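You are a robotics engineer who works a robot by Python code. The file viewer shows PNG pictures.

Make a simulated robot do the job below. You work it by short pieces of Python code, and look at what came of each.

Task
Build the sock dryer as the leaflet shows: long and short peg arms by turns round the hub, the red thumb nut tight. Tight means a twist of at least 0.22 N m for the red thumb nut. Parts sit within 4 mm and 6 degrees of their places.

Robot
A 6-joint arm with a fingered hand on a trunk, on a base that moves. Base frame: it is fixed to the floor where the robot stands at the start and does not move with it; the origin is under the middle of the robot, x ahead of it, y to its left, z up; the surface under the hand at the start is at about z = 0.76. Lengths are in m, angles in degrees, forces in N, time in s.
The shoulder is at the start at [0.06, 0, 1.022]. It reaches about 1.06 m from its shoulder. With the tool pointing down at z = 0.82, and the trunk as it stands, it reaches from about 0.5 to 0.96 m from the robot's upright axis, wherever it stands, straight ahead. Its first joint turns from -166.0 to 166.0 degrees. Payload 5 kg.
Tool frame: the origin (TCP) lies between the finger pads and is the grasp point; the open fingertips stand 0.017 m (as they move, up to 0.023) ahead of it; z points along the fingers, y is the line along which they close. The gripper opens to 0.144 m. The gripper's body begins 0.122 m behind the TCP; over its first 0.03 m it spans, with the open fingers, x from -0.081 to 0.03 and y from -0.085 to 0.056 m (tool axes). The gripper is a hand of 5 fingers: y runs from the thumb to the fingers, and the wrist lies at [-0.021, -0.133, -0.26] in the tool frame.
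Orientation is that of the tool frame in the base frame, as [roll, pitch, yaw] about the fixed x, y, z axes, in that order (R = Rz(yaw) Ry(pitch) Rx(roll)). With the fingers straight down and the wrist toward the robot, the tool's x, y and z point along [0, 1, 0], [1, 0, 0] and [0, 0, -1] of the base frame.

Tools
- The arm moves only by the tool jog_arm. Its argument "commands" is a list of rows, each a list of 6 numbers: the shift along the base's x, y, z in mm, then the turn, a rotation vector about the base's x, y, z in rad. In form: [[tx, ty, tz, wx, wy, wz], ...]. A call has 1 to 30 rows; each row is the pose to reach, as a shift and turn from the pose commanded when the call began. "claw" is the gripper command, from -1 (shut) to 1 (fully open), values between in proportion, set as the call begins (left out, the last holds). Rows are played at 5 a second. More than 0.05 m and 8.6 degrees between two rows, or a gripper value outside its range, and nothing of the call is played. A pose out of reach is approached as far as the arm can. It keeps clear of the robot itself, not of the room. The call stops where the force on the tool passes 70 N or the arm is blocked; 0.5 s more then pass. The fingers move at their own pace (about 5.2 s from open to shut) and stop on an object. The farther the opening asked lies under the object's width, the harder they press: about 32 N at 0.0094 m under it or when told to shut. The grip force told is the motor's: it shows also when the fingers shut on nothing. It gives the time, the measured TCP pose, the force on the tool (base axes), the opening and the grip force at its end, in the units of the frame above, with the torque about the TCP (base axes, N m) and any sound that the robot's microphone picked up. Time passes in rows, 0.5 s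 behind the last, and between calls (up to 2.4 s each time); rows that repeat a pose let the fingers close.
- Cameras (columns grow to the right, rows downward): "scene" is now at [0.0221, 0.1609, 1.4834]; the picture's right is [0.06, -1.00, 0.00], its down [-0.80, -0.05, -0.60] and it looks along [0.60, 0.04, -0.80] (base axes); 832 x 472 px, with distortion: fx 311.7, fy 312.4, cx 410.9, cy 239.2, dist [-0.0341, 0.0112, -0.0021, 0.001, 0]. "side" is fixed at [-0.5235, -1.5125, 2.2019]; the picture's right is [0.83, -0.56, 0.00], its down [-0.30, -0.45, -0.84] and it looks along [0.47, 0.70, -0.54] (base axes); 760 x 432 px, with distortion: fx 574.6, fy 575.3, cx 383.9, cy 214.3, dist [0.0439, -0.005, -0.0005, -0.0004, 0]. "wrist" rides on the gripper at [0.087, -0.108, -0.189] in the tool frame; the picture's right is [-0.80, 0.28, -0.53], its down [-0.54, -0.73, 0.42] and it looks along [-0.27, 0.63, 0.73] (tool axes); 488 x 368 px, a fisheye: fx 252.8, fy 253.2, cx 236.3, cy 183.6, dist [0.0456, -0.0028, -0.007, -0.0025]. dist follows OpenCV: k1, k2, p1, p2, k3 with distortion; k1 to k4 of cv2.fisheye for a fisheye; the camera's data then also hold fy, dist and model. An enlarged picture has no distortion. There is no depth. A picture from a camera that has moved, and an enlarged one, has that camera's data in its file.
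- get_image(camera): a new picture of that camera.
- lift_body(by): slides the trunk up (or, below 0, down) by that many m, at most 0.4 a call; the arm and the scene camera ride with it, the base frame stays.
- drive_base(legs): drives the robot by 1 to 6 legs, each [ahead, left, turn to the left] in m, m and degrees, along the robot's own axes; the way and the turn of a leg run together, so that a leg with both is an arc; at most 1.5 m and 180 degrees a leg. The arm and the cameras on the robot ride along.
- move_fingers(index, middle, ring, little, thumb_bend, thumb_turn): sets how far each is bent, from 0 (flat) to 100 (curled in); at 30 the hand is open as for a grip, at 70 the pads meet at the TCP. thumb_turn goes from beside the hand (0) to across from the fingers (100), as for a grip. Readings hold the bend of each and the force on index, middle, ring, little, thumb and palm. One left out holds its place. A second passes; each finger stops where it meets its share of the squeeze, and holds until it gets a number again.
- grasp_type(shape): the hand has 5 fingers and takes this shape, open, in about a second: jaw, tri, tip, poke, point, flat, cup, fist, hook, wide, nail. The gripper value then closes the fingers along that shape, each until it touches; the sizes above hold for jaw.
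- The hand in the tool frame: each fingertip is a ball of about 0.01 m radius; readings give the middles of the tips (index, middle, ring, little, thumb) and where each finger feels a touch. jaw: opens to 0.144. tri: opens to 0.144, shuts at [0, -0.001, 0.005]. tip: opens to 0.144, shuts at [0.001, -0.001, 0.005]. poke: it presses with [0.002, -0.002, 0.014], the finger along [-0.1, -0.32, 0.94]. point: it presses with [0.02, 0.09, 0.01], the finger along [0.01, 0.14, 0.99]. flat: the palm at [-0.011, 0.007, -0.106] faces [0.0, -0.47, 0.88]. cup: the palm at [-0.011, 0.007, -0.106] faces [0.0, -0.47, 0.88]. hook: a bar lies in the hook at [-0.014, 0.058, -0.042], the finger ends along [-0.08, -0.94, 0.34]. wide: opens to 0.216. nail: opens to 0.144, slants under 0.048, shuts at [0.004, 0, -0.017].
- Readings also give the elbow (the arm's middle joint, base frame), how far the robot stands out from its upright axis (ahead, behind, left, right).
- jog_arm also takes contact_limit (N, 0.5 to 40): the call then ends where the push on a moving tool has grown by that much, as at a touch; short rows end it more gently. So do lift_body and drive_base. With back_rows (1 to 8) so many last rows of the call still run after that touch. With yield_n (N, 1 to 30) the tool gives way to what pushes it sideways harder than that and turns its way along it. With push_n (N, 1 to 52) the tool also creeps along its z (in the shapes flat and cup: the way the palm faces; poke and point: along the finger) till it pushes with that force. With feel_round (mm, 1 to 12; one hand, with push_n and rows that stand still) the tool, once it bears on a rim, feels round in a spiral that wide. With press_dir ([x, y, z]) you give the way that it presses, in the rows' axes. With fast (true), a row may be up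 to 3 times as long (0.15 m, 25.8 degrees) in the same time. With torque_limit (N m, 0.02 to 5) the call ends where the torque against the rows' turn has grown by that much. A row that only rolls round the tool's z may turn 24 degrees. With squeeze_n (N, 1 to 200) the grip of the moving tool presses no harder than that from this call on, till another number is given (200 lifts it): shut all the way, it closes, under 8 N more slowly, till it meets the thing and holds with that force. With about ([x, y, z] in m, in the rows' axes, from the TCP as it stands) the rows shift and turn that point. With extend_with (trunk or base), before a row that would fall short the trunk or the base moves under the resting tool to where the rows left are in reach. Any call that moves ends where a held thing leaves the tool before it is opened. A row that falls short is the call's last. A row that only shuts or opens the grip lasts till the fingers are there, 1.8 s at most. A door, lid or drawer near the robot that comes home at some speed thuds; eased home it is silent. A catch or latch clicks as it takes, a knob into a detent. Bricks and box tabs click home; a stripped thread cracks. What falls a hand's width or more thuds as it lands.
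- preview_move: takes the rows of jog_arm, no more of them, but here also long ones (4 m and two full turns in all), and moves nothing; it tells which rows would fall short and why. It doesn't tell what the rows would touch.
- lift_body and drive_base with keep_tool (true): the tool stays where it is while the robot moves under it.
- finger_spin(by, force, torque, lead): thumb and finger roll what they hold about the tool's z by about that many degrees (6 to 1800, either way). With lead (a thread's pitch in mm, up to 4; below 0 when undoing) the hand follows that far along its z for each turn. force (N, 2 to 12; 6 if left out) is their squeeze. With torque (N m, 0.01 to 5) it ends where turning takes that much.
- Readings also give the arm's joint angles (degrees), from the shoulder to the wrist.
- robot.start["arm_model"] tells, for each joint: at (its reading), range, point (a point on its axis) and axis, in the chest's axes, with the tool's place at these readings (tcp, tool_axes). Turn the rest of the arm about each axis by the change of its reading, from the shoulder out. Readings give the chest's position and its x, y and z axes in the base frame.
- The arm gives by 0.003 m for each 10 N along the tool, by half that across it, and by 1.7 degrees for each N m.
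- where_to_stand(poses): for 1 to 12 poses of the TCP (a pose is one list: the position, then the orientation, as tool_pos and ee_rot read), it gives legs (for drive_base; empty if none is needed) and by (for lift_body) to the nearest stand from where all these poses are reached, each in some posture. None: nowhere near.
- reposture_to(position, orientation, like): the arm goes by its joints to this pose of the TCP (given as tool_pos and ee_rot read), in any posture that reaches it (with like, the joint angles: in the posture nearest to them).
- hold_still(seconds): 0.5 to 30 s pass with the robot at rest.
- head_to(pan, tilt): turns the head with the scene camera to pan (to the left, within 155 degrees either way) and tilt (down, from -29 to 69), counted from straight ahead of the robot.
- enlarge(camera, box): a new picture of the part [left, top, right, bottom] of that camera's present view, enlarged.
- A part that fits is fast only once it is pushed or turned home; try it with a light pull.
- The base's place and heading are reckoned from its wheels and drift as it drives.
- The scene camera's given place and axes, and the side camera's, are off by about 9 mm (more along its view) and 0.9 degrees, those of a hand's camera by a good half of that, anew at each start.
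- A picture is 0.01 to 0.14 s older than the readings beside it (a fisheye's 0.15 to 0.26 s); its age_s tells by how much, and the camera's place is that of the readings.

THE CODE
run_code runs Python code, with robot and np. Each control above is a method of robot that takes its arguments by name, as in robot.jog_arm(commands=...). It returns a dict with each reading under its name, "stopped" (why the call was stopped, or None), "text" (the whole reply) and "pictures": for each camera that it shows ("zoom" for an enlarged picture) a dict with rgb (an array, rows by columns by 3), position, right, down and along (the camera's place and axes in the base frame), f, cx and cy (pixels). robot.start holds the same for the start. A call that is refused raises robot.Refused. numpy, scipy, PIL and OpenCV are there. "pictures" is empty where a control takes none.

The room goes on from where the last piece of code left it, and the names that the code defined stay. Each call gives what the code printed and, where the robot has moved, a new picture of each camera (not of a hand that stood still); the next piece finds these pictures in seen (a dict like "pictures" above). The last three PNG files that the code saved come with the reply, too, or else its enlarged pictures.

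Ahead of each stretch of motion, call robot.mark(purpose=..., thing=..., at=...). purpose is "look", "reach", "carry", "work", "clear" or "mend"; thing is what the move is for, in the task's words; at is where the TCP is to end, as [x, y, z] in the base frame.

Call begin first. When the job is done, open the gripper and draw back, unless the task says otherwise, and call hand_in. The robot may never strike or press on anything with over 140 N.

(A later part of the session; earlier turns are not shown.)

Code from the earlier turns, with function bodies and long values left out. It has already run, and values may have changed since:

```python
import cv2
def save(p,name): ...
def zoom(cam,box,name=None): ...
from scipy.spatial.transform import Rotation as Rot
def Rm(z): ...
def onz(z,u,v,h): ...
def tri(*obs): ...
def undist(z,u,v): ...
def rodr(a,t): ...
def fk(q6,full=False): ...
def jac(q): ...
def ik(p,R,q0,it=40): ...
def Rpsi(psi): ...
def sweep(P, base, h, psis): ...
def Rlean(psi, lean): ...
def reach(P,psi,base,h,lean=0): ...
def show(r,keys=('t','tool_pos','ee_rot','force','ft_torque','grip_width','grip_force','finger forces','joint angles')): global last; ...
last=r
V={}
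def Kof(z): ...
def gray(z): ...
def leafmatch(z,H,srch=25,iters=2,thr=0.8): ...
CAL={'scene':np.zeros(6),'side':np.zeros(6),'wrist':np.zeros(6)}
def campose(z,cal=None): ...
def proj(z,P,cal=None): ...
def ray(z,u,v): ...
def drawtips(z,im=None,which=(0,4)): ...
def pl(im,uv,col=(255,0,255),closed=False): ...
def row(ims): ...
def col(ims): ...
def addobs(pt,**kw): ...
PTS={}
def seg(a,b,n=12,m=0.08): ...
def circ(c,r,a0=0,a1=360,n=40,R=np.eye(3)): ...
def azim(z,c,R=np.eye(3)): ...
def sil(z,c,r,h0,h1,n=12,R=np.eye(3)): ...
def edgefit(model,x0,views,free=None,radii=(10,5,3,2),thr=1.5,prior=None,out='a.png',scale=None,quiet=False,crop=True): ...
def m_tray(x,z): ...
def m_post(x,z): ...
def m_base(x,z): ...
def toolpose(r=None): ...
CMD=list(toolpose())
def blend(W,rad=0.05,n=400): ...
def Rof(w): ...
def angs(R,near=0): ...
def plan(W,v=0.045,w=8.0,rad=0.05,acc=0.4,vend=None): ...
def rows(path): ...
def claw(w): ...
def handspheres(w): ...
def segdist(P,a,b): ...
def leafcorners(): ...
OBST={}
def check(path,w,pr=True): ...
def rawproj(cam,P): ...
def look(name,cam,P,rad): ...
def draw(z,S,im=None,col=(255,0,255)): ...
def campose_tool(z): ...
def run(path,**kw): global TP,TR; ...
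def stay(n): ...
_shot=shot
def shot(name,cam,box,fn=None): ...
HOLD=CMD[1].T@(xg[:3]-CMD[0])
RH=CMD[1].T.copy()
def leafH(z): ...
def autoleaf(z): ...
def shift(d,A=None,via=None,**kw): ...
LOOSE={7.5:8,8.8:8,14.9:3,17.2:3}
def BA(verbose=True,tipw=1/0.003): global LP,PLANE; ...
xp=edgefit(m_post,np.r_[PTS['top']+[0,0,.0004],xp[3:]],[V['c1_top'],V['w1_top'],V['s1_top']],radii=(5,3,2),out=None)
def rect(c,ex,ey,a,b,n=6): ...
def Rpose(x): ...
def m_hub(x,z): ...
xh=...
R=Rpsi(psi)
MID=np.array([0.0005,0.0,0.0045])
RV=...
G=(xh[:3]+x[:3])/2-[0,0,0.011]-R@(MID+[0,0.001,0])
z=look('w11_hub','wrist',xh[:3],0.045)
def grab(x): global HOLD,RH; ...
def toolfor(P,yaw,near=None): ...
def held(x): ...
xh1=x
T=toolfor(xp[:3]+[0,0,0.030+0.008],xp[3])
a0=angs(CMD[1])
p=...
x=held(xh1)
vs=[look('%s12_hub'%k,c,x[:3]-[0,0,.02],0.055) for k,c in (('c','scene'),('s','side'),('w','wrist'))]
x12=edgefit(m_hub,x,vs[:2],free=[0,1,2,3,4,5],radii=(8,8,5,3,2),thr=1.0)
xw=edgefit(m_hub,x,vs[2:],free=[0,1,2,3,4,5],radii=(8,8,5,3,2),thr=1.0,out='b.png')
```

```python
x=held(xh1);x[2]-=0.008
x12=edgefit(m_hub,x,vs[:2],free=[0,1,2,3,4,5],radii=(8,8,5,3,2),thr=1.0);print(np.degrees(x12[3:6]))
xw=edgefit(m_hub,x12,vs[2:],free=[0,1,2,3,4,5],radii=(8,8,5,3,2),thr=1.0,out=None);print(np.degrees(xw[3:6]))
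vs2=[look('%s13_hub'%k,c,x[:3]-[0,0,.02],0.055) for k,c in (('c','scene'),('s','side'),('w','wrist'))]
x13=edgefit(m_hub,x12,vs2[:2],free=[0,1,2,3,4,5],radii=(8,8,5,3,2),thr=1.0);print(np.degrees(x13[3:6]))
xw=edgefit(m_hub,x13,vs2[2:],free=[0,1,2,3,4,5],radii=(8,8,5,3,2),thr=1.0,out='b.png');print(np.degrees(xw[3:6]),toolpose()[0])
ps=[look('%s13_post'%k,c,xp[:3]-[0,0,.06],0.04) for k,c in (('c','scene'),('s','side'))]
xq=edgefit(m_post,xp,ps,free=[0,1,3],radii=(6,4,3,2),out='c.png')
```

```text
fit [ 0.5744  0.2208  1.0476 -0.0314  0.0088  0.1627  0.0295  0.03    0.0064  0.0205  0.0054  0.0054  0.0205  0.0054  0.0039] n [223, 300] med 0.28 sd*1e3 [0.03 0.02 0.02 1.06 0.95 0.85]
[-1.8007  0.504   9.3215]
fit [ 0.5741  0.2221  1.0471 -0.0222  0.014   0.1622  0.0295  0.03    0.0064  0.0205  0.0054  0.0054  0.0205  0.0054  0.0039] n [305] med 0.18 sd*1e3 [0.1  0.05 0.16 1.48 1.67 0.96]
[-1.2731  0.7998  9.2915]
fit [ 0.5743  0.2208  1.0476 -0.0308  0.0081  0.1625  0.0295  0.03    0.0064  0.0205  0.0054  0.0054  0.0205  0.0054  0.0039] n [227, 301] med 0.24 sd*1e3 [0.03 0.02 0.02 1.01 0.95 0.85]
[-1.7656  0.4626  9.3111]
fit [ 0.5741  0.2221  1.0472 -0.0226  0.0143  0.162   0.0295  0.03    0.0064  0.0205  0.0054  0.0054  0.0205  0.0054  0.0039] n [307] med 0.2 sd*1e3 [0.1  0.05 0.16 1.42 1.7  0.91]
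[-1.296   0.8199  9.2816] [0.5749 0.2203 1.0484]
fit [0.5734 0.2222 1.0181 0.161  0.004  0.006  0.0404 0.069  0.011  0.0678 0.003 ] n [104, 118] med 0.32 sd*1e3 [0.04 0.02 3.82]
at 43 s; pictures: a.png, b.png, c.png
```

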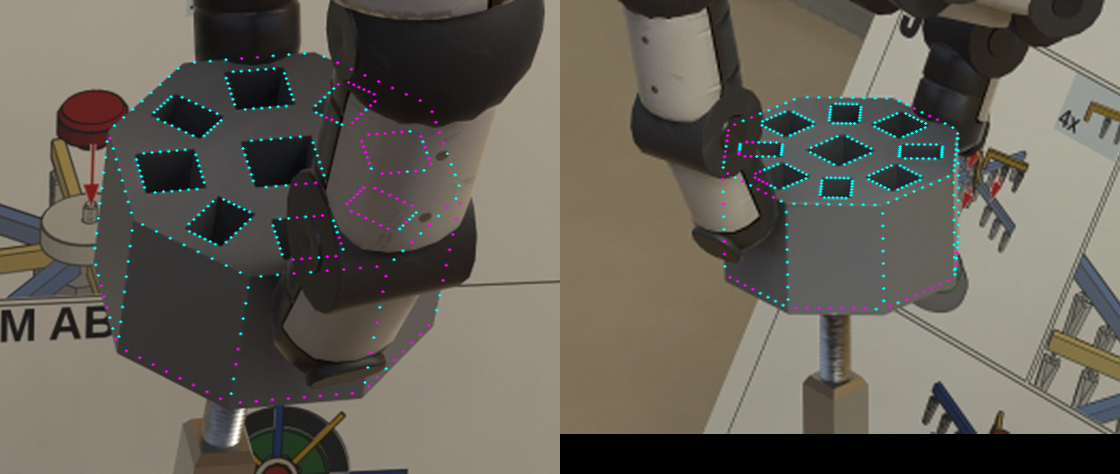

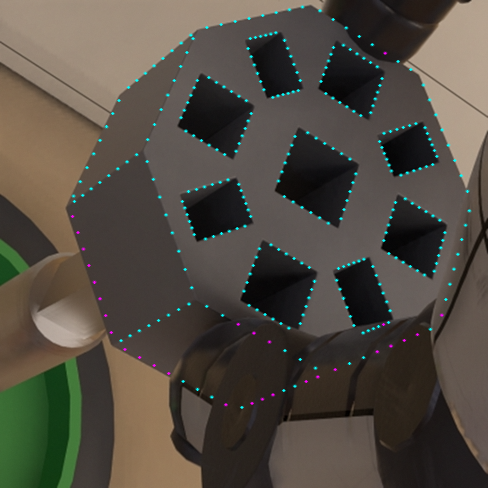

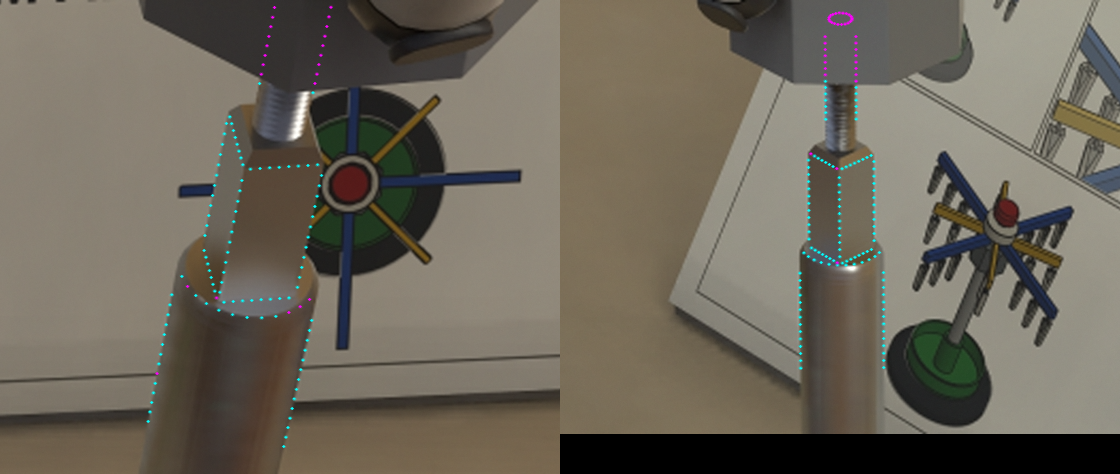

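```python
z=shot('w13_leaf','wrist',[88,18,300,225]);autoleaf(z);LOOSE[z['t']]=3
grab(x13);xh1=x13;PC=(xp[:2]+xq[:2])/2
T1=toolfor([*PC,1.045],xp[3]);T2=toolfor([*PC,1.012],xp[3])
r=run(plan([T1,T2],v=0.005,w=1.5,rad=0.002),contact_limit=4)
def hubfit(n):
    x=held(xh1);vs=[look('%s%d_hub'%(k,n),c,x[:3]-[0,0,.015],0.055) for k,c in (('c','scene'),('s','side'),('w','wrist'))]
    a=edgefit(m_hub,x,vs[:2],free=[0,1,2,3,4,5],radii=(10,8,5,3,2),thr=1.0,quiet=True);print(a[:3],np.degrees(a[3:6]))
    b=edgefit(m_hub,a,vs[2:],free=[0,1,2,3,4,5],radii=(8,8,5,3,2),thr=1.0,out='b.png',quiet=True);print(b[:3],np.degrees(b[3:6]),'pred',x[:3]);return a
x14=hubfit(14)
```

```text
w13_leaf matches 51 rms 0.061
stopped: None | t 45.2 | tool_pos [0.5734, 0.2198, 1.0168] | force [0.2, 0.1, -1.1] | ft_torque [-0.02, -0.01, -0.02] | grip_width 0.0518 | grip_force 20.3 | finger forces [18.7, 0.0, 0.0, 0.0, 18.7, 0.0] | joint angles [-3.1, -12.2, 0.0, 121.7, -1.1, 38.7, -21.1]
   > touch: [[-0.0002, 0.029, 0.005], -, -, -, [0.0014, -0.0299, 0.0039]]
   > joints allow a turn about the tool's z of: [0.0, -110.0]
   pose [0.574  0.2229 1.0139] [ 8.89  1.56 -0.63] miss mm [-0.   1.3  1.1] tips [[-0.0012, 0.0359, 0.0063], [0.0009, -0.0385, 0.0048]]
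[0.5736 0.2224 1.0131] [0.0603 0.2486 7.4757]
[0.5732 0.2246 1.013 ] [-0.1272  0.3516  7.4055] pred [0.5734 0.2234 1.0131]
at 45 s; pictures: scene, wrist, side, a.png, b.png
```

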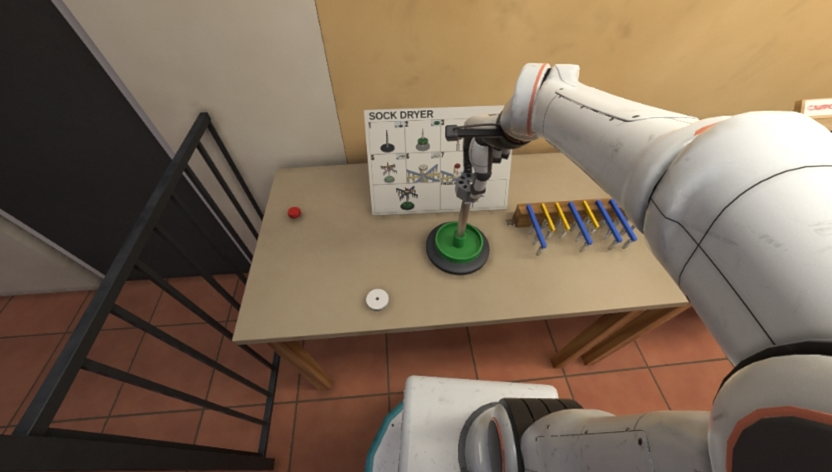

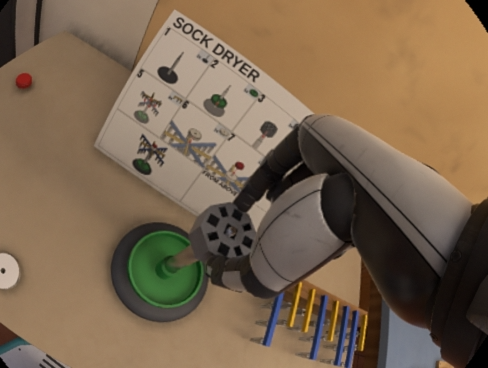

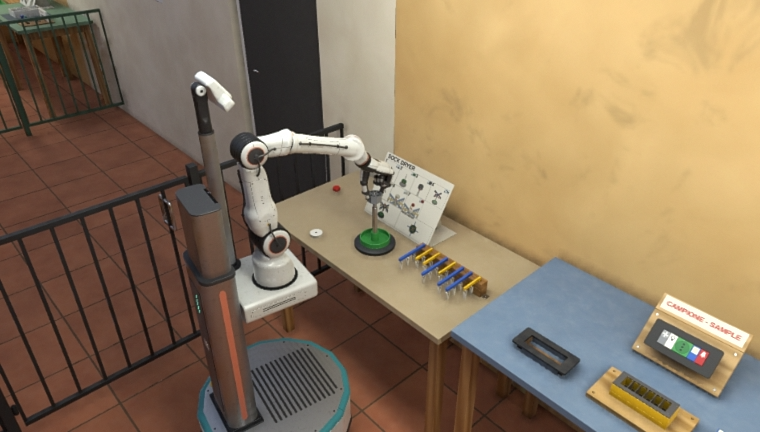

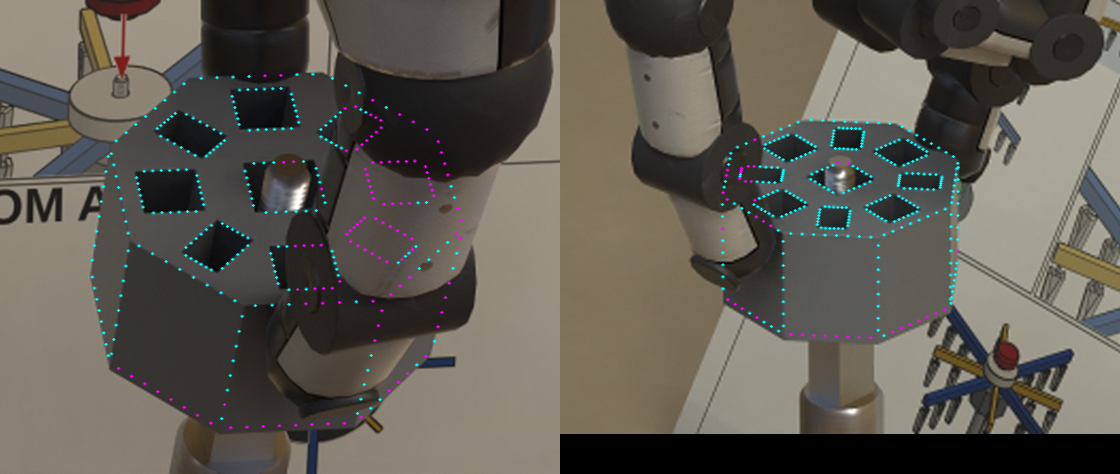

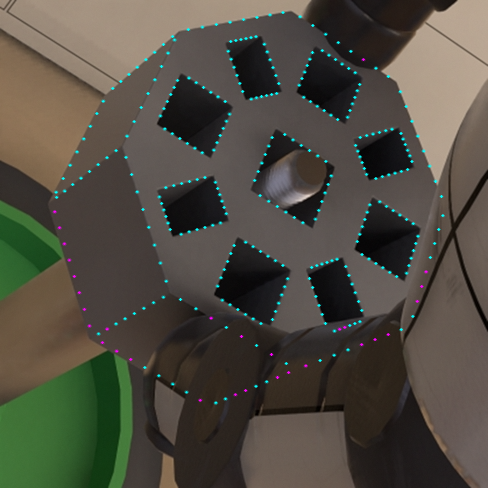

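```python
x14[7]=0.032;grab(x14);xh1=x14
T1=toolfor([*PC,1.011],xp[3]);T2=toolfor([*PC,0.979],xp[3])
r=run(plan([T1,T2],v=0.004,w=1.5,rad=0.002),contact_limit=5)
x15=hubfit(15)
```

```text
stopped: None | t 47.7 | tool_pos [0.573, 0.2204, 0.9836] | force [-1.7, 1.4, 3.3] | ft_torque [0.02, 0.07, -0.03] | grip_width 0.0519 | grip_force 19.7 | finger forces [18.9, 0.1, 0.1, 0.0, 19.9, 0.0] | joint angles [-2.6, -10.5, 0.0, 125.0, 4.0, 33.0, -24.6]
   > touch: [[-0.0015, 0.029, 0.0047], -, -, -, [-0.0016, -0.0301, 0.0038]]
   > joints allow a turn about the tool's z of: [0.0, 0.0]
   pose [0.5734 0.2225 0.9821] [10.23  1.56 -0.95] miss mm [-0.5 -0.1  2.4] tips [[-0.0009, 0.0363, 0.0054], [-0.0014, -0.038, 0.0032]]
[0.5735 0.2218 0.981 ] [ 0.1417  0.0386 10.3195]
[0.5731 0.2234 0.9807] [ 0.0856 -0.1803 10.3559] pred [0.573  0.222  0.9814]
at 48 s; pictures: scene, wrist, side, a.png, b.png
```

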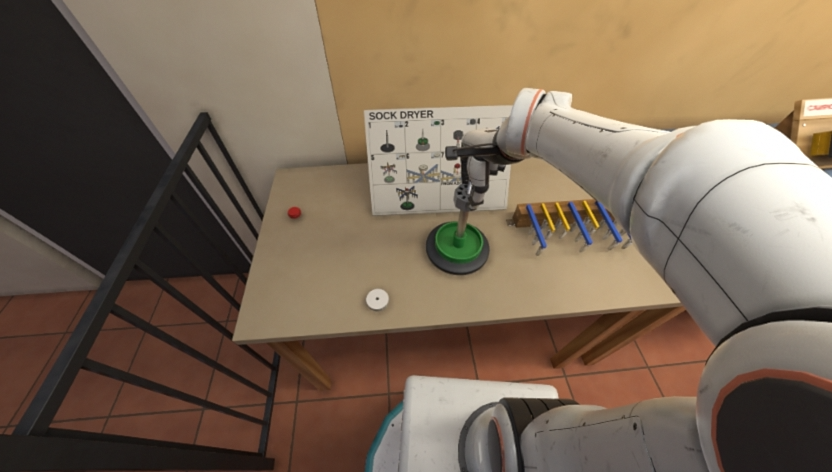

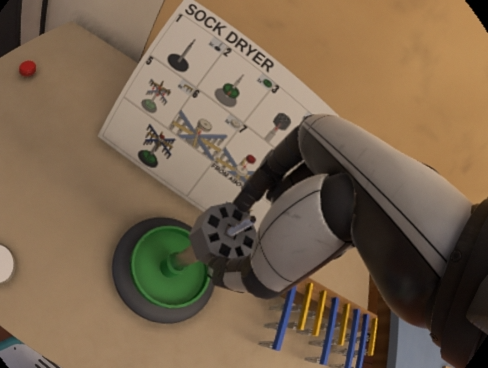

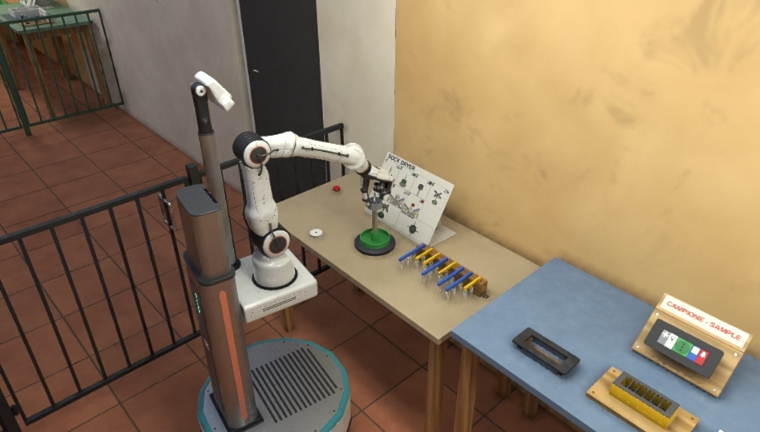

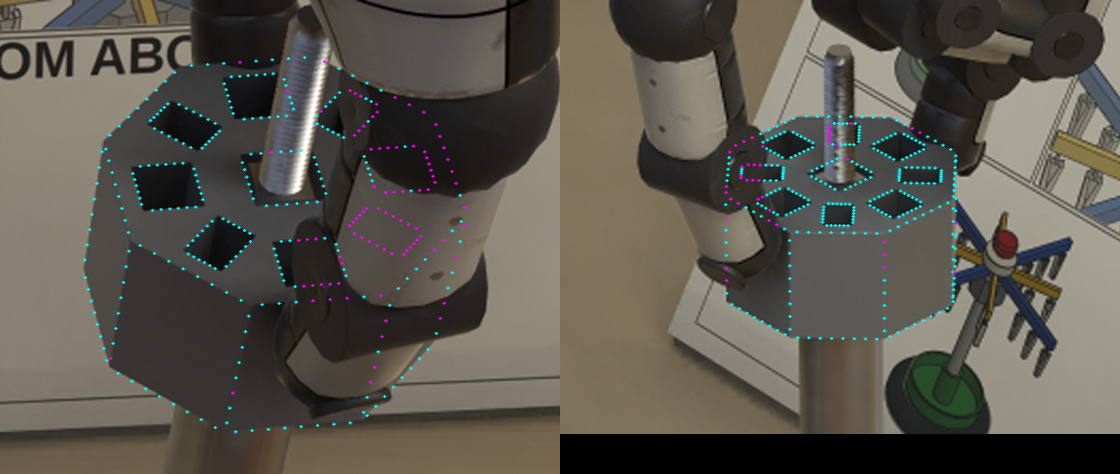

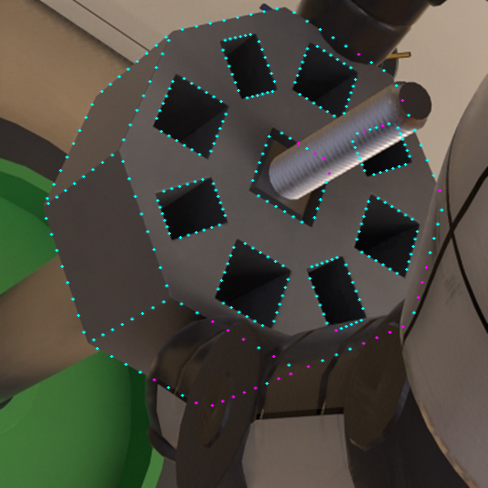

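```python
z=shot('w15_leaf','wrist',[95,2,335,215]);autoleaf(z);LOOSE[z['t']]=2
def m_arm(x,z):
    # x: top face point over the tenon's axis, tilt, yaw (outward), L, half width, height, tenon length below the bar
    c=x[:3];R=Rpose(x);L,w,h,tl=x[6:10];a=0.005;o=R.T@(campose(z)[0]-c);E=[]
    f=dict(top=o[2]>0,bot=False,l=o[1]>w+.004,r=o[1]<-w-.004,out=o[0]>L+.004,inn=o[0]<-a-.004,to=o[0]>a+.004)
    def add(p,q,n,*fs):
        s=seg(c+R@p,c+R@q,n,0.12 if n<10 else 0.03);E.append(np.c_[s,np.full(n,any(f[k] for k in fs))])
    for s,k in ((1,'l'),(-1,'r')):
        add([-a,s*w,0],[L,s*w,0],36,'top',k);add([a,s*w,-h],[L,s*w,-h],32,k)
        add([L,s*w,0],[L,s*w,-h],5,'out',k);add([-a,s*w,0],[-a,s*w,-h],5,'inn',k)
        if tl>0:
            add([-a,s*w,-h],[-a,s*w,-h-tl],8,'inn',k);add([a,s*w,-h],[a,s*w,-h-tl],8,k)
    add([L,-w,0],[L,w,0],6,'top');add([-a,-w,0],[-a,w,0],6,'top');add([L,-w,-h],[L,w,-h],6,'out')
    return np.vstack(E)
ends={0:((RV[0],333,73),(RV[0],456,384),(RV[2],384,54),(RV[2],147,198)),1:((RV[0],439,66),(RV[0],524,262),(RV[2],456,96),(RV[2],301,190)),
      7:((RV[1],562,48),(RV[1],683,237),(RV[3],554,187),(RV[3],405,292))}
E={k:(tri(v[0],v[2])[0],tri(v[1],v[3])[0]) for k,v in ends.items()}
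for k,(a,b) in E.items(): print(k,a,b,np.linalg.norm(b-a),np.degrees(np.arctan2(*(b-a)[1::-1])))
LONG=[0,3,5,6];ARM={};ims=[]
for i in range(8):
    th=np.radians(189.2);c=E[0][0]+(E[7][0]-E[0][0])*i/7+0.005*np.array([np.cos(th),np.sin(th),0]);k=0 if i in LONG else 1
    x=[*c,0,0,th,np.linalg.norm(E[k][1]-E[k][0])-0.005,0.005 if i in LONG else .0035,0.010,0]
    ARM[i]=edgefit(m_arm,x,RV,free=[0,1,2,4,5,6,7,8],radii=(6,5,3,2),out='a.png' if i==3 else None,quiet=True);x=ARM[i];print(i,x[:3],np.degrees(x[3:6]).round(2),(x[6:9]*1000).round(1))
```

```text
w15_leaf matches 48 rms 0.05
0 [0.6899 0.0229 0.8338] [0.5488 0.0002 0.827 ] 0.1430568429150559 -170.8690643774459
1 [ 0.6976 -0.0187  0.833 ] [ 0.6045 -0.0334  0.8294] 0.09437741384461719 -171.03534597810113
7 [ 0.7376 -0.2683  0.8336] [ 0.6448 -0.283   0.8292] 0.0940674506713724 -171.0151891293398
0 [0.6859 0.0221 0.8333] [  0.    -2.26 189.18] [139.7   4.8  11.2]
1 [ 0.6927 -0.0194  0.8334] [  0.    -2.25 189.2 ] [89.7  3.4 11.1]
2 [ 0.6994 -0.0609  0.8334] [  0.    -2.3  189.21] [89.6  3.4 11.1]
3 [ 0.7061 -0.1025  0.8334] [  0.    -2.25 189.2 ] [139.6   4.8  11.2]
4 [ 0.7129 -0.144   0.8334] [  0.    -2.26 189.21] [89.7  3.4 11.1]
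5 [ 0.7195 -0.1856  0.8335] [  0.    -2.28 189.2 ] [139.6   4.9  11.1]
6 [ 0.7263 -0.2271  0.8336] [  0.    -2.28 189.2 ] [139.6   4.8  11.1]
7 [ 0.7332 -0.2687  0.8335] [  0.    -2.25 189.18] [89.7  3.4 11. ]
at 48 s; pictures: none, as the robot has not moved
```

```python
for i in ARM: ARM[i][6:9]=[0.1397 if i in LONG else 0.0897,0.00485 if i in LONG else .0034,0.0112]
W=[[*(CMD[0]+[0,0,0.065]),10,0,0],[0.59,0.13,1.06,-10,0,0]]
robot.mark(purpose='clear',thing='hub',at=W[-1][:3])
r=run(stay(1),claw=claw(0.076))
p=plan(W,v=0.03,rad=0.02);check(p,0.076);r=run(p)
def armpt(x,s,dz=-0.0057): return x[:3]+Rpose(x)@[s,0,dz]
robot.mark(purpose='reach',thing='long peg arm',at=armpt(ARM[3],0.055).tolist())
r=robot.grasp_type(shape='tri');show(r);print(r['fingertips'],r['bend'])
def hubnow(n,out='a.png'):
    global HUB
    vs=[look('%s%s_hub'%(k,n),c,HUB[:3]-[0,0,.005],0.05) for k,c in (('c','scene'),('s','side'))]
    HUB=edgefit(m_hub,HUB,vs,free=[0,1,2,3,4,5],radii=(6,5,3,2),thr=1.0,quiet=True,out=out);print('hub',HUB[:3],np.degrees(HUB[3:6]).round(2));return vs
HUB=x15.copy();hv=hubnow(16)
```

```text
stopped: None | t 49.4 | tool_pos [0.5741, 0.2199, 0.9816] | force [-0.2, 0.0, 0.1] | ft_torque [-0.01, 0.01, -0.04] | grip_width 0.0756 | grip_force 0.0 | finger forces [0.1, 0.0, 0.0, 0.0, 0.1, 0.0] | joint angles [-2.6, -10.4, 0.0, 125.2, 4.2, 32.8, -24.7]
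   > mean force: [-0.13, 0.43, 0.85]
   > joints allow a turn about the tool's z of: [0.0, 0.0]
   pose [0.5743 0.2214 0.98  ] [10.33  1.41 -0.88] miss mm [ 0.9 -1.2 -2.1] tips [[0.0003, 0.0472, 0.0047], [0.0002, -0.0505, 0.0042]]
rows 8 clear {'post': (16, 0, 26)} q end [  3. -12. 115. -19.  47.  -1.] max dq [2.  0.9 2.9 4.2 4.7 5.4] err 0.1 min sv 0.06
stopped: None | t 51.6 | tool_pos [0.5908, 0.1279, 1.0621] | force [-0.1, -0.9, -0.9] | ft_torque [-0.02, 0.01, 0.03] | grip_width 0.0756 | grip_force 0.0 | finger forces [0.0, 0.0, 0.1, 0.0, 0.0, 0.0] | joint angles [3.3, -12.0, 0.0, 114.9, -18.2, 46.6, -2.3]
   > joints allow a turn about the tool's z of: [130.0, -120.0]
   pose [0.5887 0.1298 1.0593] [-9.75  0.01 -0.24] miss mm [-1.3 -0.2 -0.7] tips [[-0.0001, 0.0483, 0.0054], [0.0002, -0.0505, 0.0042]]
stopped: None | t 52.5 | tool_pos [0.5893, 0.1272, 1.0619] | ee_rot [179.7, 0.1, 80.3] | force [-0.2, 0.1, 0.3] | ft_torque [-0.01, 0.01, 0.0] | grip_width 0.1321 | grip_force 0.1 | finger forces [0.0, 0.0, 0.0, 0.0, 0.0, 0.1] | joint angles [3.3, -12.1, 0.0, 114.9, -18.1, 46.6, -2.5]
[[0.012, 0.0815, 0.0051], [-0.013, 0.0718, 0.0059], [-0.0347, -0.0096, -0.0778], [-0.0502, -0.0117, -0.0881], [0.0002, -0.0828, 0.0027]] [31.0, 35.0, 95.0, 96.0, 33.0, 97.0]
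hub [0.5735 0.2219 0.981 ] [ 0.03 -0.02 10.58]
at 56 s; pictures: scene, wrist, side, a.png
```

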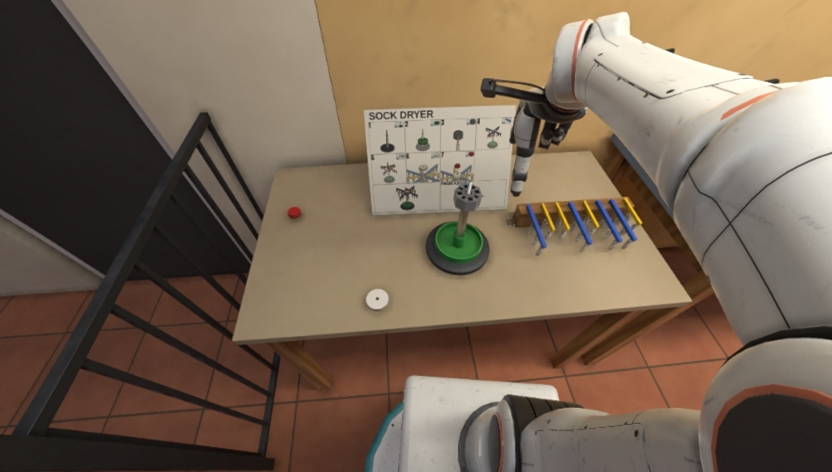

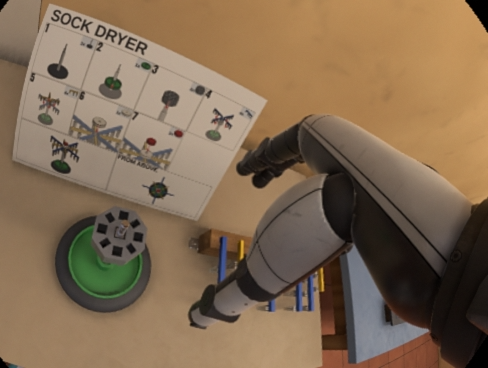

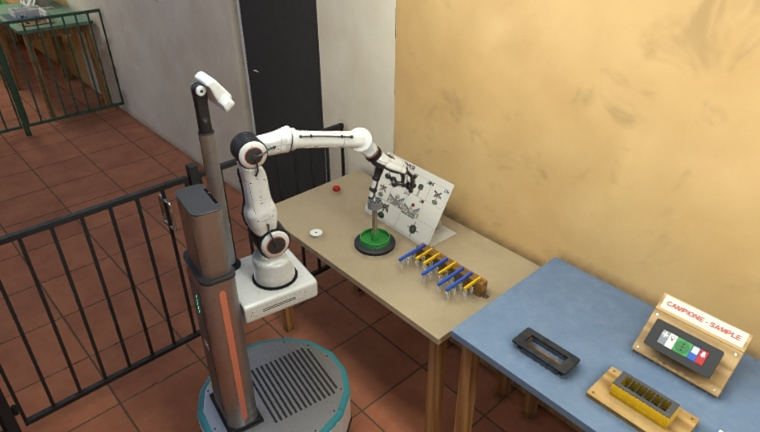

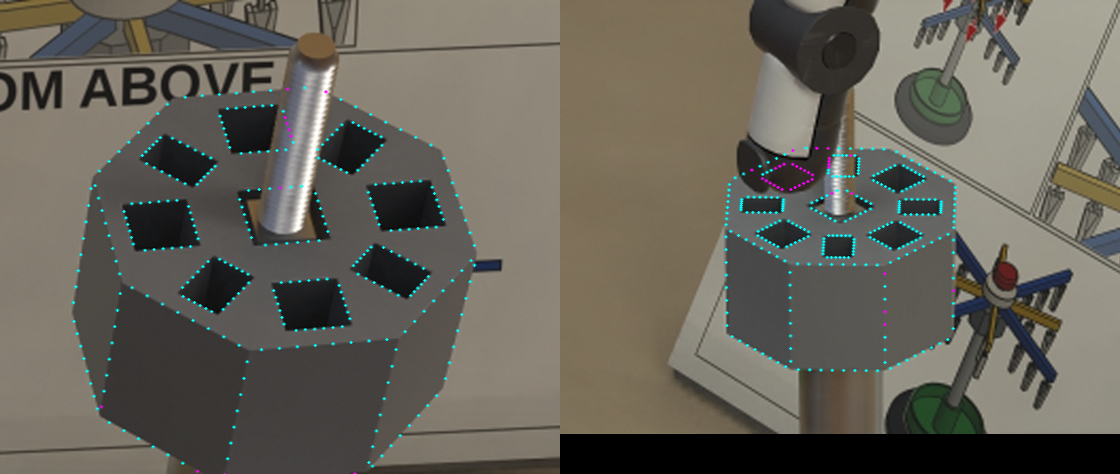

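```python
z=shot('w16_leaf','wrist',[12,2,270,222]);autoleaf(z)
w=look('w16_hub','wrist',HUB[:3],0.05);xw=edgefit(m_hub,HUB,[w],free=[0,1,2,5],radii=(10,8,5,3,2),out=None)
def addhub(views,poses):
    for j,off in enumerate([[.028,0,0],[-.028,0,0],[0,.028,0],[0,-.028,0]]):
        addobs('trh%d'%j,**{v['name']:proj(v,x[:3]+off) for v,x in zip(views,poses)})
addhub(hv+[w],[HUB,HUB,xw])
CMD[:]=toolpose()
OBST['hub']=(HUB[:3]-[0,0,.02],HUB[:3]-[0,0,.012],0.036)
MID=np.array([0,-0.0007,0.0046])
def graspfor(i,mode,s):
    x=ARM[i];th=np.degrees(x[5]);A=[th+90-360,2.25,0] if mode=='B' else [th-90,-2.25,0]
    return np.r_[armpt(x,s)-Rof(A)@MID,A]
G=graspfor(3,'B',0.058);print(G)
up=lambda G,h:G+np.r_[0,0,h,0,0,0]
p=plan([[G[0],G[1]+0.01,1.02,-65,0,0],up(G,0.07),up(G,0.025)],v=0.022,w=5,rad=[0.08,0.03],acc=0.15);check(p,0.1)
r=run(p,claw=claw(0.020));print(r['fingertips'])
```

```text
w16_leaf matches 60 rms 0.048
fit [ 0.5715  0.2227  0.9807  0.0005 -0.0004  0.1851  0.0295  0.032   0.0064  0.0205  0.0054  0.0054  0.0205  0.0054  0.0039] n [334] med 0.15 sd*1e3 [0.04 0.02 0.14 0.77]
[  0.649   -0.1125   0.83   -80.796    2.25     0.    ]
rows 23 clear {'table': (80, 22, 12)} q end [ 15.  24. 102. -63.  54.  85.] max dq [1.2 2.7 2.2 3.3 1.9 5.5] err 0.1 min sv 0.08
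stopped: None | t 67.1 | tool_pos [0.65, -0.1139, 0.8583] | force [-0.2, 0.1, 0.6] | ft_torque [0.0, -0.01, -0.02] | grip_width 0.0197 | grip_force 0.1 | finger forces [0.1, 0.0, 0.0, 0.1, 0.0, 0.1] | joint angles [15.1, 24.1, 0.0, 101.9, -61.8, 53.7, 83.7]
   > joints allow a turn about the tool's z of: [120.0, -40.0]
   pose [ 0.6516 -0.1126  0.8552] [-80.43   2.09   0.36] miss mm [ 2.5 -0.1  0.1] tips [[0.0123, 0.0196, 0.0066], [-0.0005, -0.0206, 0.0044]]
[[0.0123, 0.0196, 0.0066], [-0.0126, 0.0202, 0.0059], [-0.0351, -0.0101, -0.078], [-0.0506, -0.0123, -0.0875], [-0.0005, -0.0206, 0.0044]]
at 67 s; pictures: scene, wrist, side, 275_zoom.png, 277_zoom.png
```

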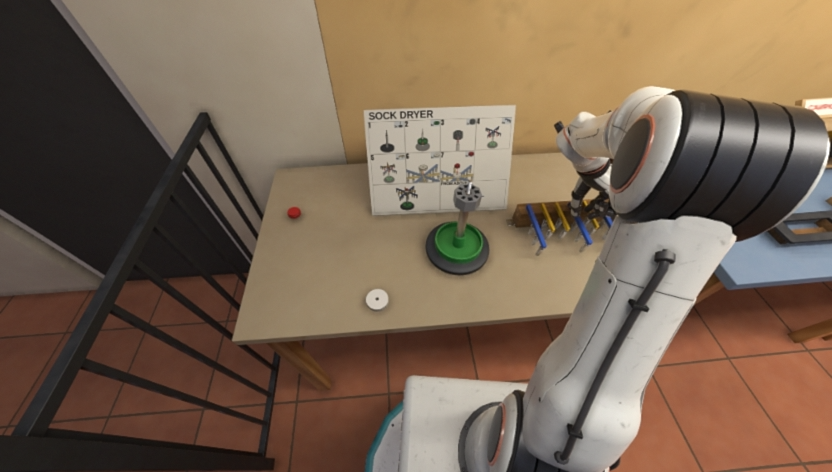

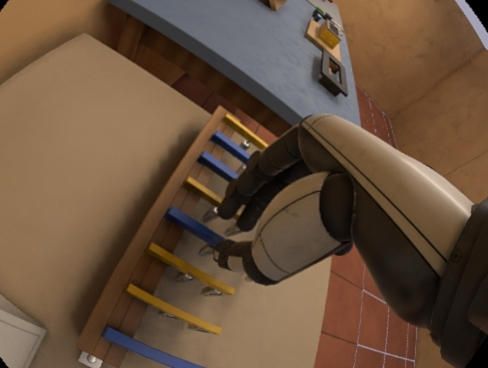

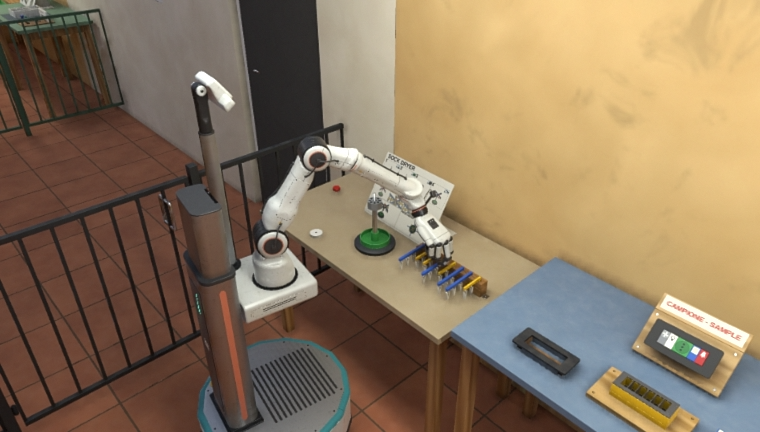

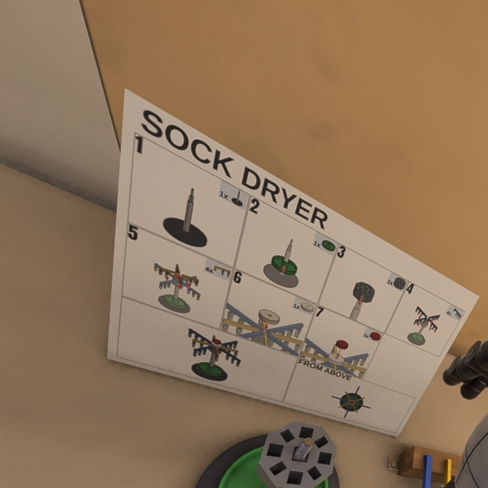

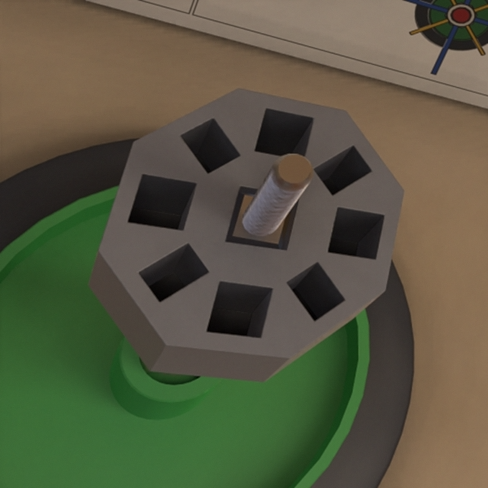

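```python
RAW={}
def rawcam(cam):
    if RAW.get('t')!=last['t']: RAW.clear();RAW['t']=last['t']
    if cam not in RAW:
        z=(last.get('pictures') or {}).get(cam)
        RAW[cam]=dict(z if z is not None else robot.get_image(camera=cam)['pictures'][cam]);RAW[cam]['cam']=cam
    return RAW[cam]
def rawproj(cam,P):
    z=rawcam(cam);o,R=campose(z);q=((np.array(P,float).reshape(-1,3)-o)@R)
    K=np.array([[z['f'],0,z['cx']],[0,z['fy'],z['cy']],[0,0,1]])
    if cam=='wrist': uv=cv2.fisheye.projectPoints(q[None],np.zeros(3),np.zeros(3),K,np.array(z['dist']))[0][0]
    else: uv=cv2.projectPoints(q,np.zeros(3),np.zeros(3),K,np.array(z['dist']))[0][:,0]
    return uv,z['rgb'].shape
def shot(name,cam,box,fn=None):
    z=_shot(name,cam,box,fn);z['tp'],z['tR']=campose_tool(z if cam=='wrist' else rawcam('wrist'));return z
def lookpts(name,cam,P,m=3):
    uv,sh=rawproj(cam,P);lo=np.clip(np.floor(uv.min(0)-m),0,[sh[1]-10,sh[0]-10]);hi=np.clip(np.ceil(uv.max(0)+m),lo+8,[sh[1],sh[0]]);return shot(name,cam,[lo[0],lo[1],hi[0],hi[1]])
def campose(z,cal=None):
    c=(CAL if cal is None else cal)[z['cam']]
    if 'R0' not in z: z['R0']=Rm(z)
    R=z['R0']; return np.array(z['position'])+R@c[:3]+(z.get('off',0) if cal is None else 0), R@Rot.from_rotvec(c[3:]).as_matrix()
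print(list(last['pictures'].keys()))
INRACK=list(range(8))
def m_rackarms(x,z):
    E=[]
    for i in NEAR:
        y=ARM[i].copy();y[:3]+=x[:3];E.append(m_arm(y,z))
    return np.vstack(E)
NEAR=[1,2,3,4]
z=look('w17_rack','wrist',armpt(ARM[3],0.03),0.07);d=edgefit(m_rackarms,np.zeros(3),[z],radii=(10,8,5,3,2),thr=3)
z2=look('w17_rackBL','wrist',PTS['rackBL'],0.02);z3=look('w17_rackBR','wrist',PTS['rackBR'],0.03);print(proj(z2,PTS['rackBL']),proj(z3,PTS['rackBR']));save(row([z2,z3]),'b.png')
s=look('s17','side',G[:3]+[0,0,.02],0.06);c=look('c17','scene',G[:3]+[0,0,.02],0.06);save(col([drawtips(s,which=(0,1,4)),drawtips(c,which=(0,1,4))]),'c.png');print(z['tp'])
```

```text
[]
fit [0.     0.002  0.0004] n [203] med 0.38 sd*1e3 [0.08 0.07 0.16]
[271.3848 213.7146] [242.4336 245.1938]
[ 0.6516 -0.1126  0.8552]
at 67 s; pictures: a.png, b.png, c.png
```

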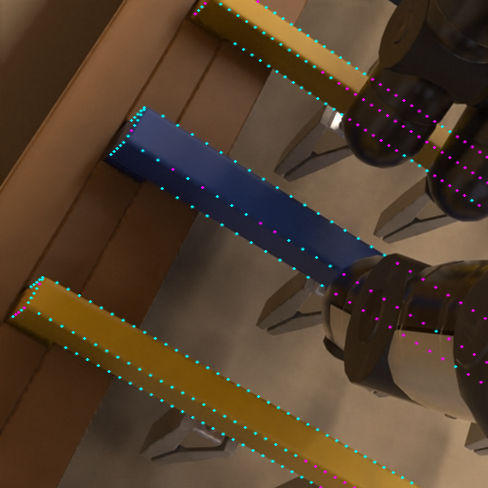

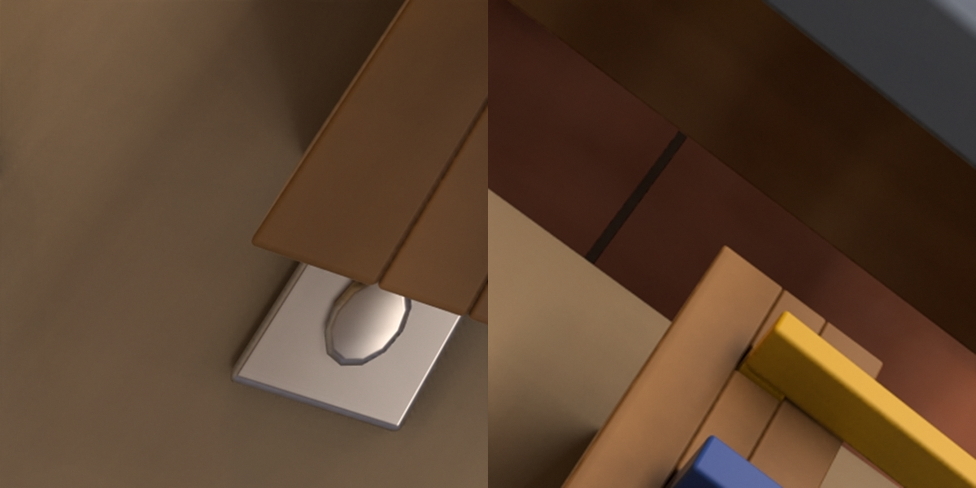

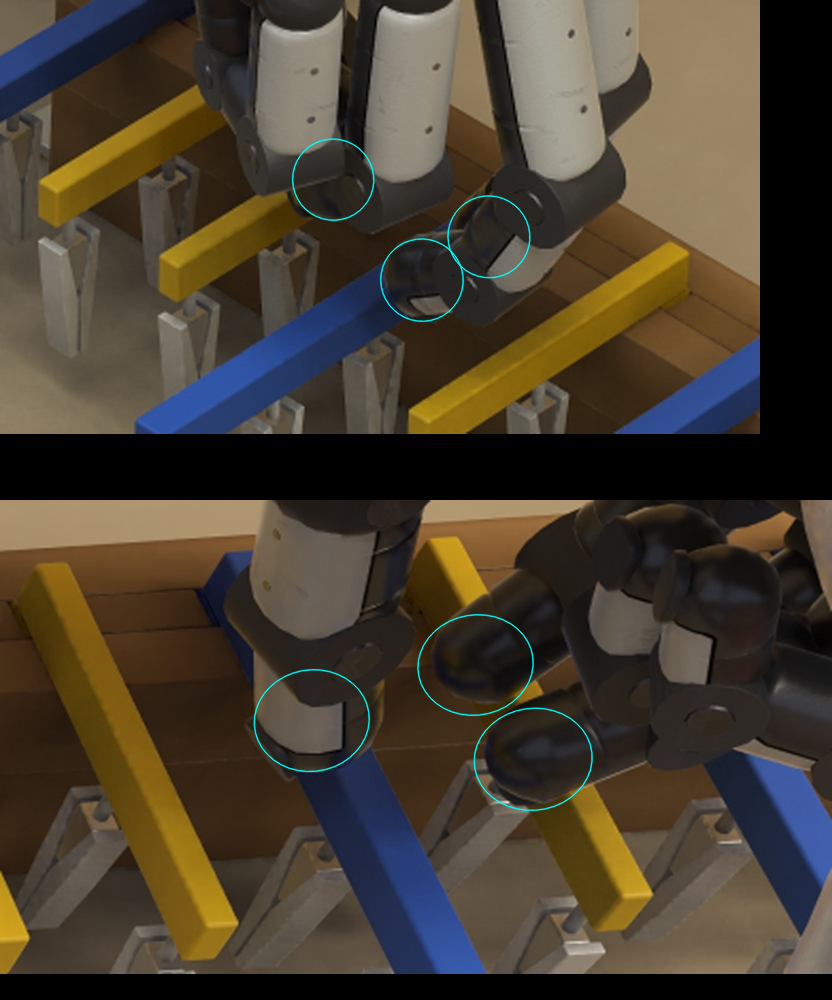

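```python
def bright(z,g=0.6): return (255*(z['rgb']/255.)**g).astype(np.uint8)
def grid(z,xx,im,cl=(0,255,0)):
    T=lambda P:proj(z,z['tp']+np.array(P)@z['tR'].T)
    for y in np.arange(0.02,0.0701,0.01): pl(im,T([[xx,y,0.006],[xx,y,-0.044]]),cl)
    for h in np.arange(0.006,-0.0441,-0.01): pl(im,T([[xx,.02,h],[xx,.07,h]]),cl)
    return im
P=CMD[0]+CMD[1]@[0,0.03,-0.02]
s=look('s17b','side',P,0.055);c=look('c17b','scene',P,0.055);w=look('w17b','wrist',P,0.05)
save(col([bright(s),grid(s,-0.0126,bright(s))]),'a.png');save(col([bright(c),grid(c,0.0123,bright(c))]),'b.png');save(row([bright(w),grid(w,0.0123,bright(w))]),'c.png')
```

```text
at 67 s; pictures: a.png, b.png, c.png
```

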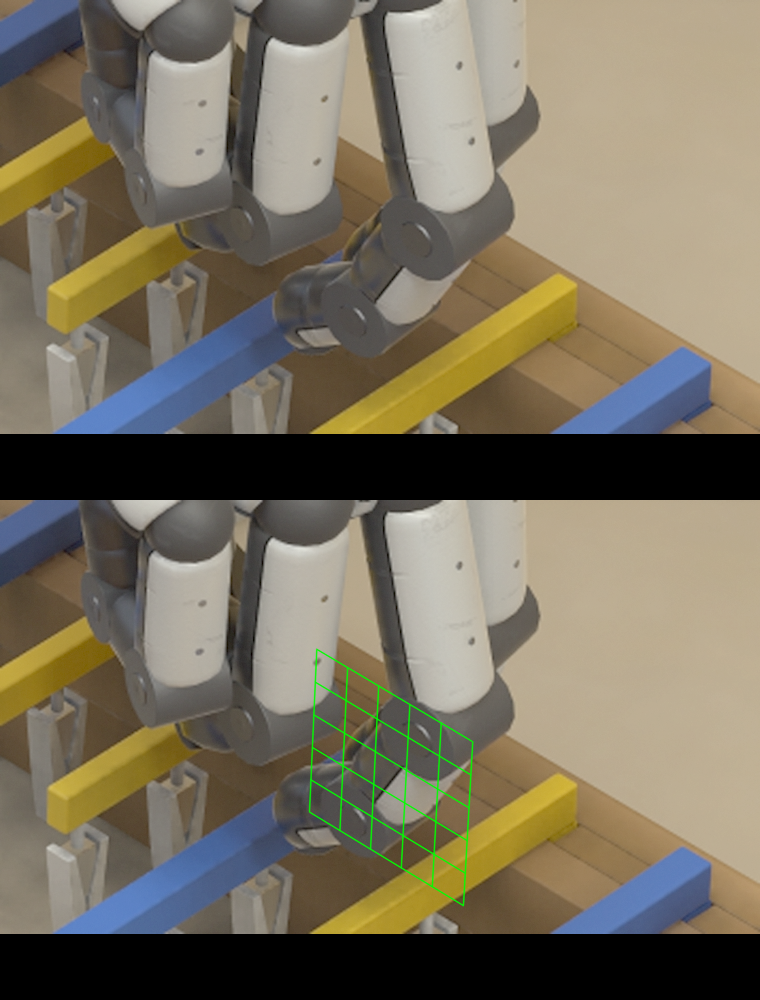

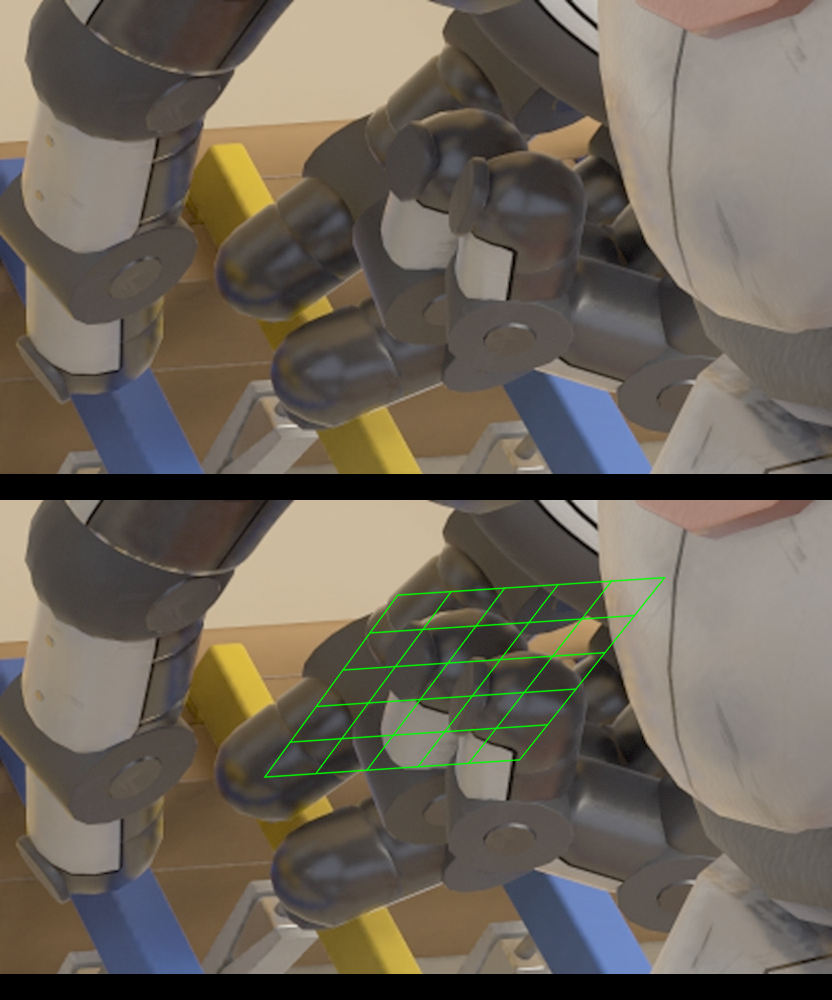

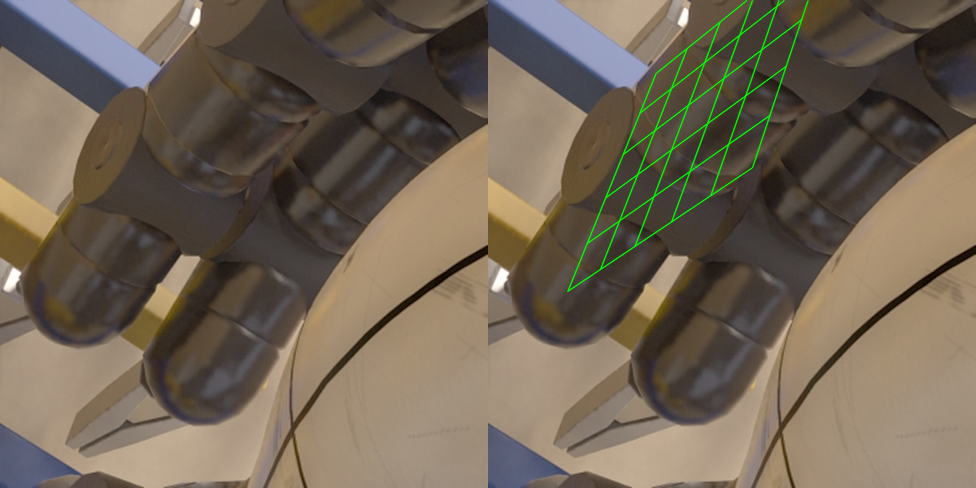

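```python
def intool(P): return CMD[1].T@(P-CMD[0])
def onx(z,u,v,xx):
    o,d=ray(z,u,v);o=intool(o);d=CMD[1].T@d;return o+d*(xx-o[0])/d[0]
P,e=tri((s,417,238),(c,672,398));print('mid PIP disc',intool(P),e)
P,e=tri((s,138,190),(c,510,340));print('little DIP/PIP disc',intool(P),e)
for xx in (-.024,-.026,-.028): print('mid DIP disc',onx(s,358,320,xx))
for xx in (.011,.013,.015): print('index DIP',onx(w,168,180,xx),onx(w,100,148,xx+.011))
for xx in (-.009,-.011,-.013): print('thumb IP disc',onx(c,136,275,xx))
print('nail',onx(s,315,337,-0.016))
```

```text
mid PIP disc [-0.0319  0.0577 -0.0331] [np.float64(15.5), np.float64(15.5)]
little DIP/PIP disc [-0.0554  0.0051 -0.0511] [np.float64(4.6), np.float64(4.6)]
mid DIP disc [-0.024   0.0455 -0.0124]
mid DIP disc [-0.026   0.0472 -0.0145]
mid DIP disc [-0.028   0.0489 -0.0166]
index DIP [ 0.011   0.0368 -0.0094] [ 0.022   0.0384 -0.0043]
index DIP [ 0.013   0.0327 -0.0144] [ 0.024   0.0336 -0.0102]
index DIP [ 0.015   0.0287 -0.0193] [ 0.026   0.0288 -0.0162]
thumb IP disc [-0.009  -0.0281 -0.0242]
thumb IP disc [-0.011  -0.0301 -0.0267]
thumb IP disc [-0.013  -0.0321 -0.0293]
nail [-0.016   0.0252  0.009 ]
at 67 s; pictures: none, as the robot has not moved
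```

```python
addobs('rackBL',w17_rackBL=(252,242));addobs('rackBR',w17_rackBR=(724-488,245));LOOSE[last['t']]=4
MID=np.array([0,-0.0005,0.0052])
G=graspfor(3,'B',0.093);G[:3]+=[0,0.0012,0.0003]
robot.mark(purpose='reach',thing='long peg arm',at=G[:3].tolist())
r=run(plan([up(G,0.016),G],v=0.012,rad=0.012,acc=0.3))
print(r['fingertips'])
z=look('w18_rack','wrist',armpt(ARM[3],0.05),0.07);d=edgefit(m_rackarms,np.zeros(3),[z],radii=(10,8,5,3,2),thr=3)
print('bar in tool',intool(armpt(ARM[3],0.093)+d),intool(armpt(ARM[3],0.093)))
s=look('s18','side',G[:3]+[0,0,.01],0.05);c=look('c18','scene',G[:3]+[0,0,.01],0.05);save(col([bright(s),bright(c)]),'c.png')
```

```text
stopped: None | t 68.8 | tool_pos [0.6127, -0.1182, 0.8305] | force [0.6, 0.2, 0.4] | ft_torque [0.06, 0.04, -0.03] | grip_width 0.0197 | grip_force 0.1 | finger forces [0.0, 0.0, 0.0, 0.1, 0.1, 0.0] | joint angles [16.4, 21.7, 0.0, 110.2, -65.8, 48.4, 91.9]
   > joints allow a turn about the tool's z of: [170.0, -40.0]
   pose [ 0.6135 -0.1161  0.8287] [-80.97   2.52  -0.09] miss mm [-1.   0.6 -0.8] tips [[0.0123, 0.0196, 0.0066], [-0.0005, -0.0206, 0.0044]]
[[0.0123, 0.0196, 0.0066], [-0.0126, 0.0202, 0.0059], [-0.0351, -0.0101, -0.078], [-0.0506, -0.0123, -0.0875], [-0.0005, -0.0206, 0.0044]]
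fit [ 0.0005 -0.0014  0.001 ] n [70] med 0.3 sd*1e3 [0.08 0.11 0.17]
bar in tool [0.001  0.0029 0.0037] [0.0007 0.0014 0.0047]
at 69 s; pictures: scene, wrist, side, a.png, c.png
```

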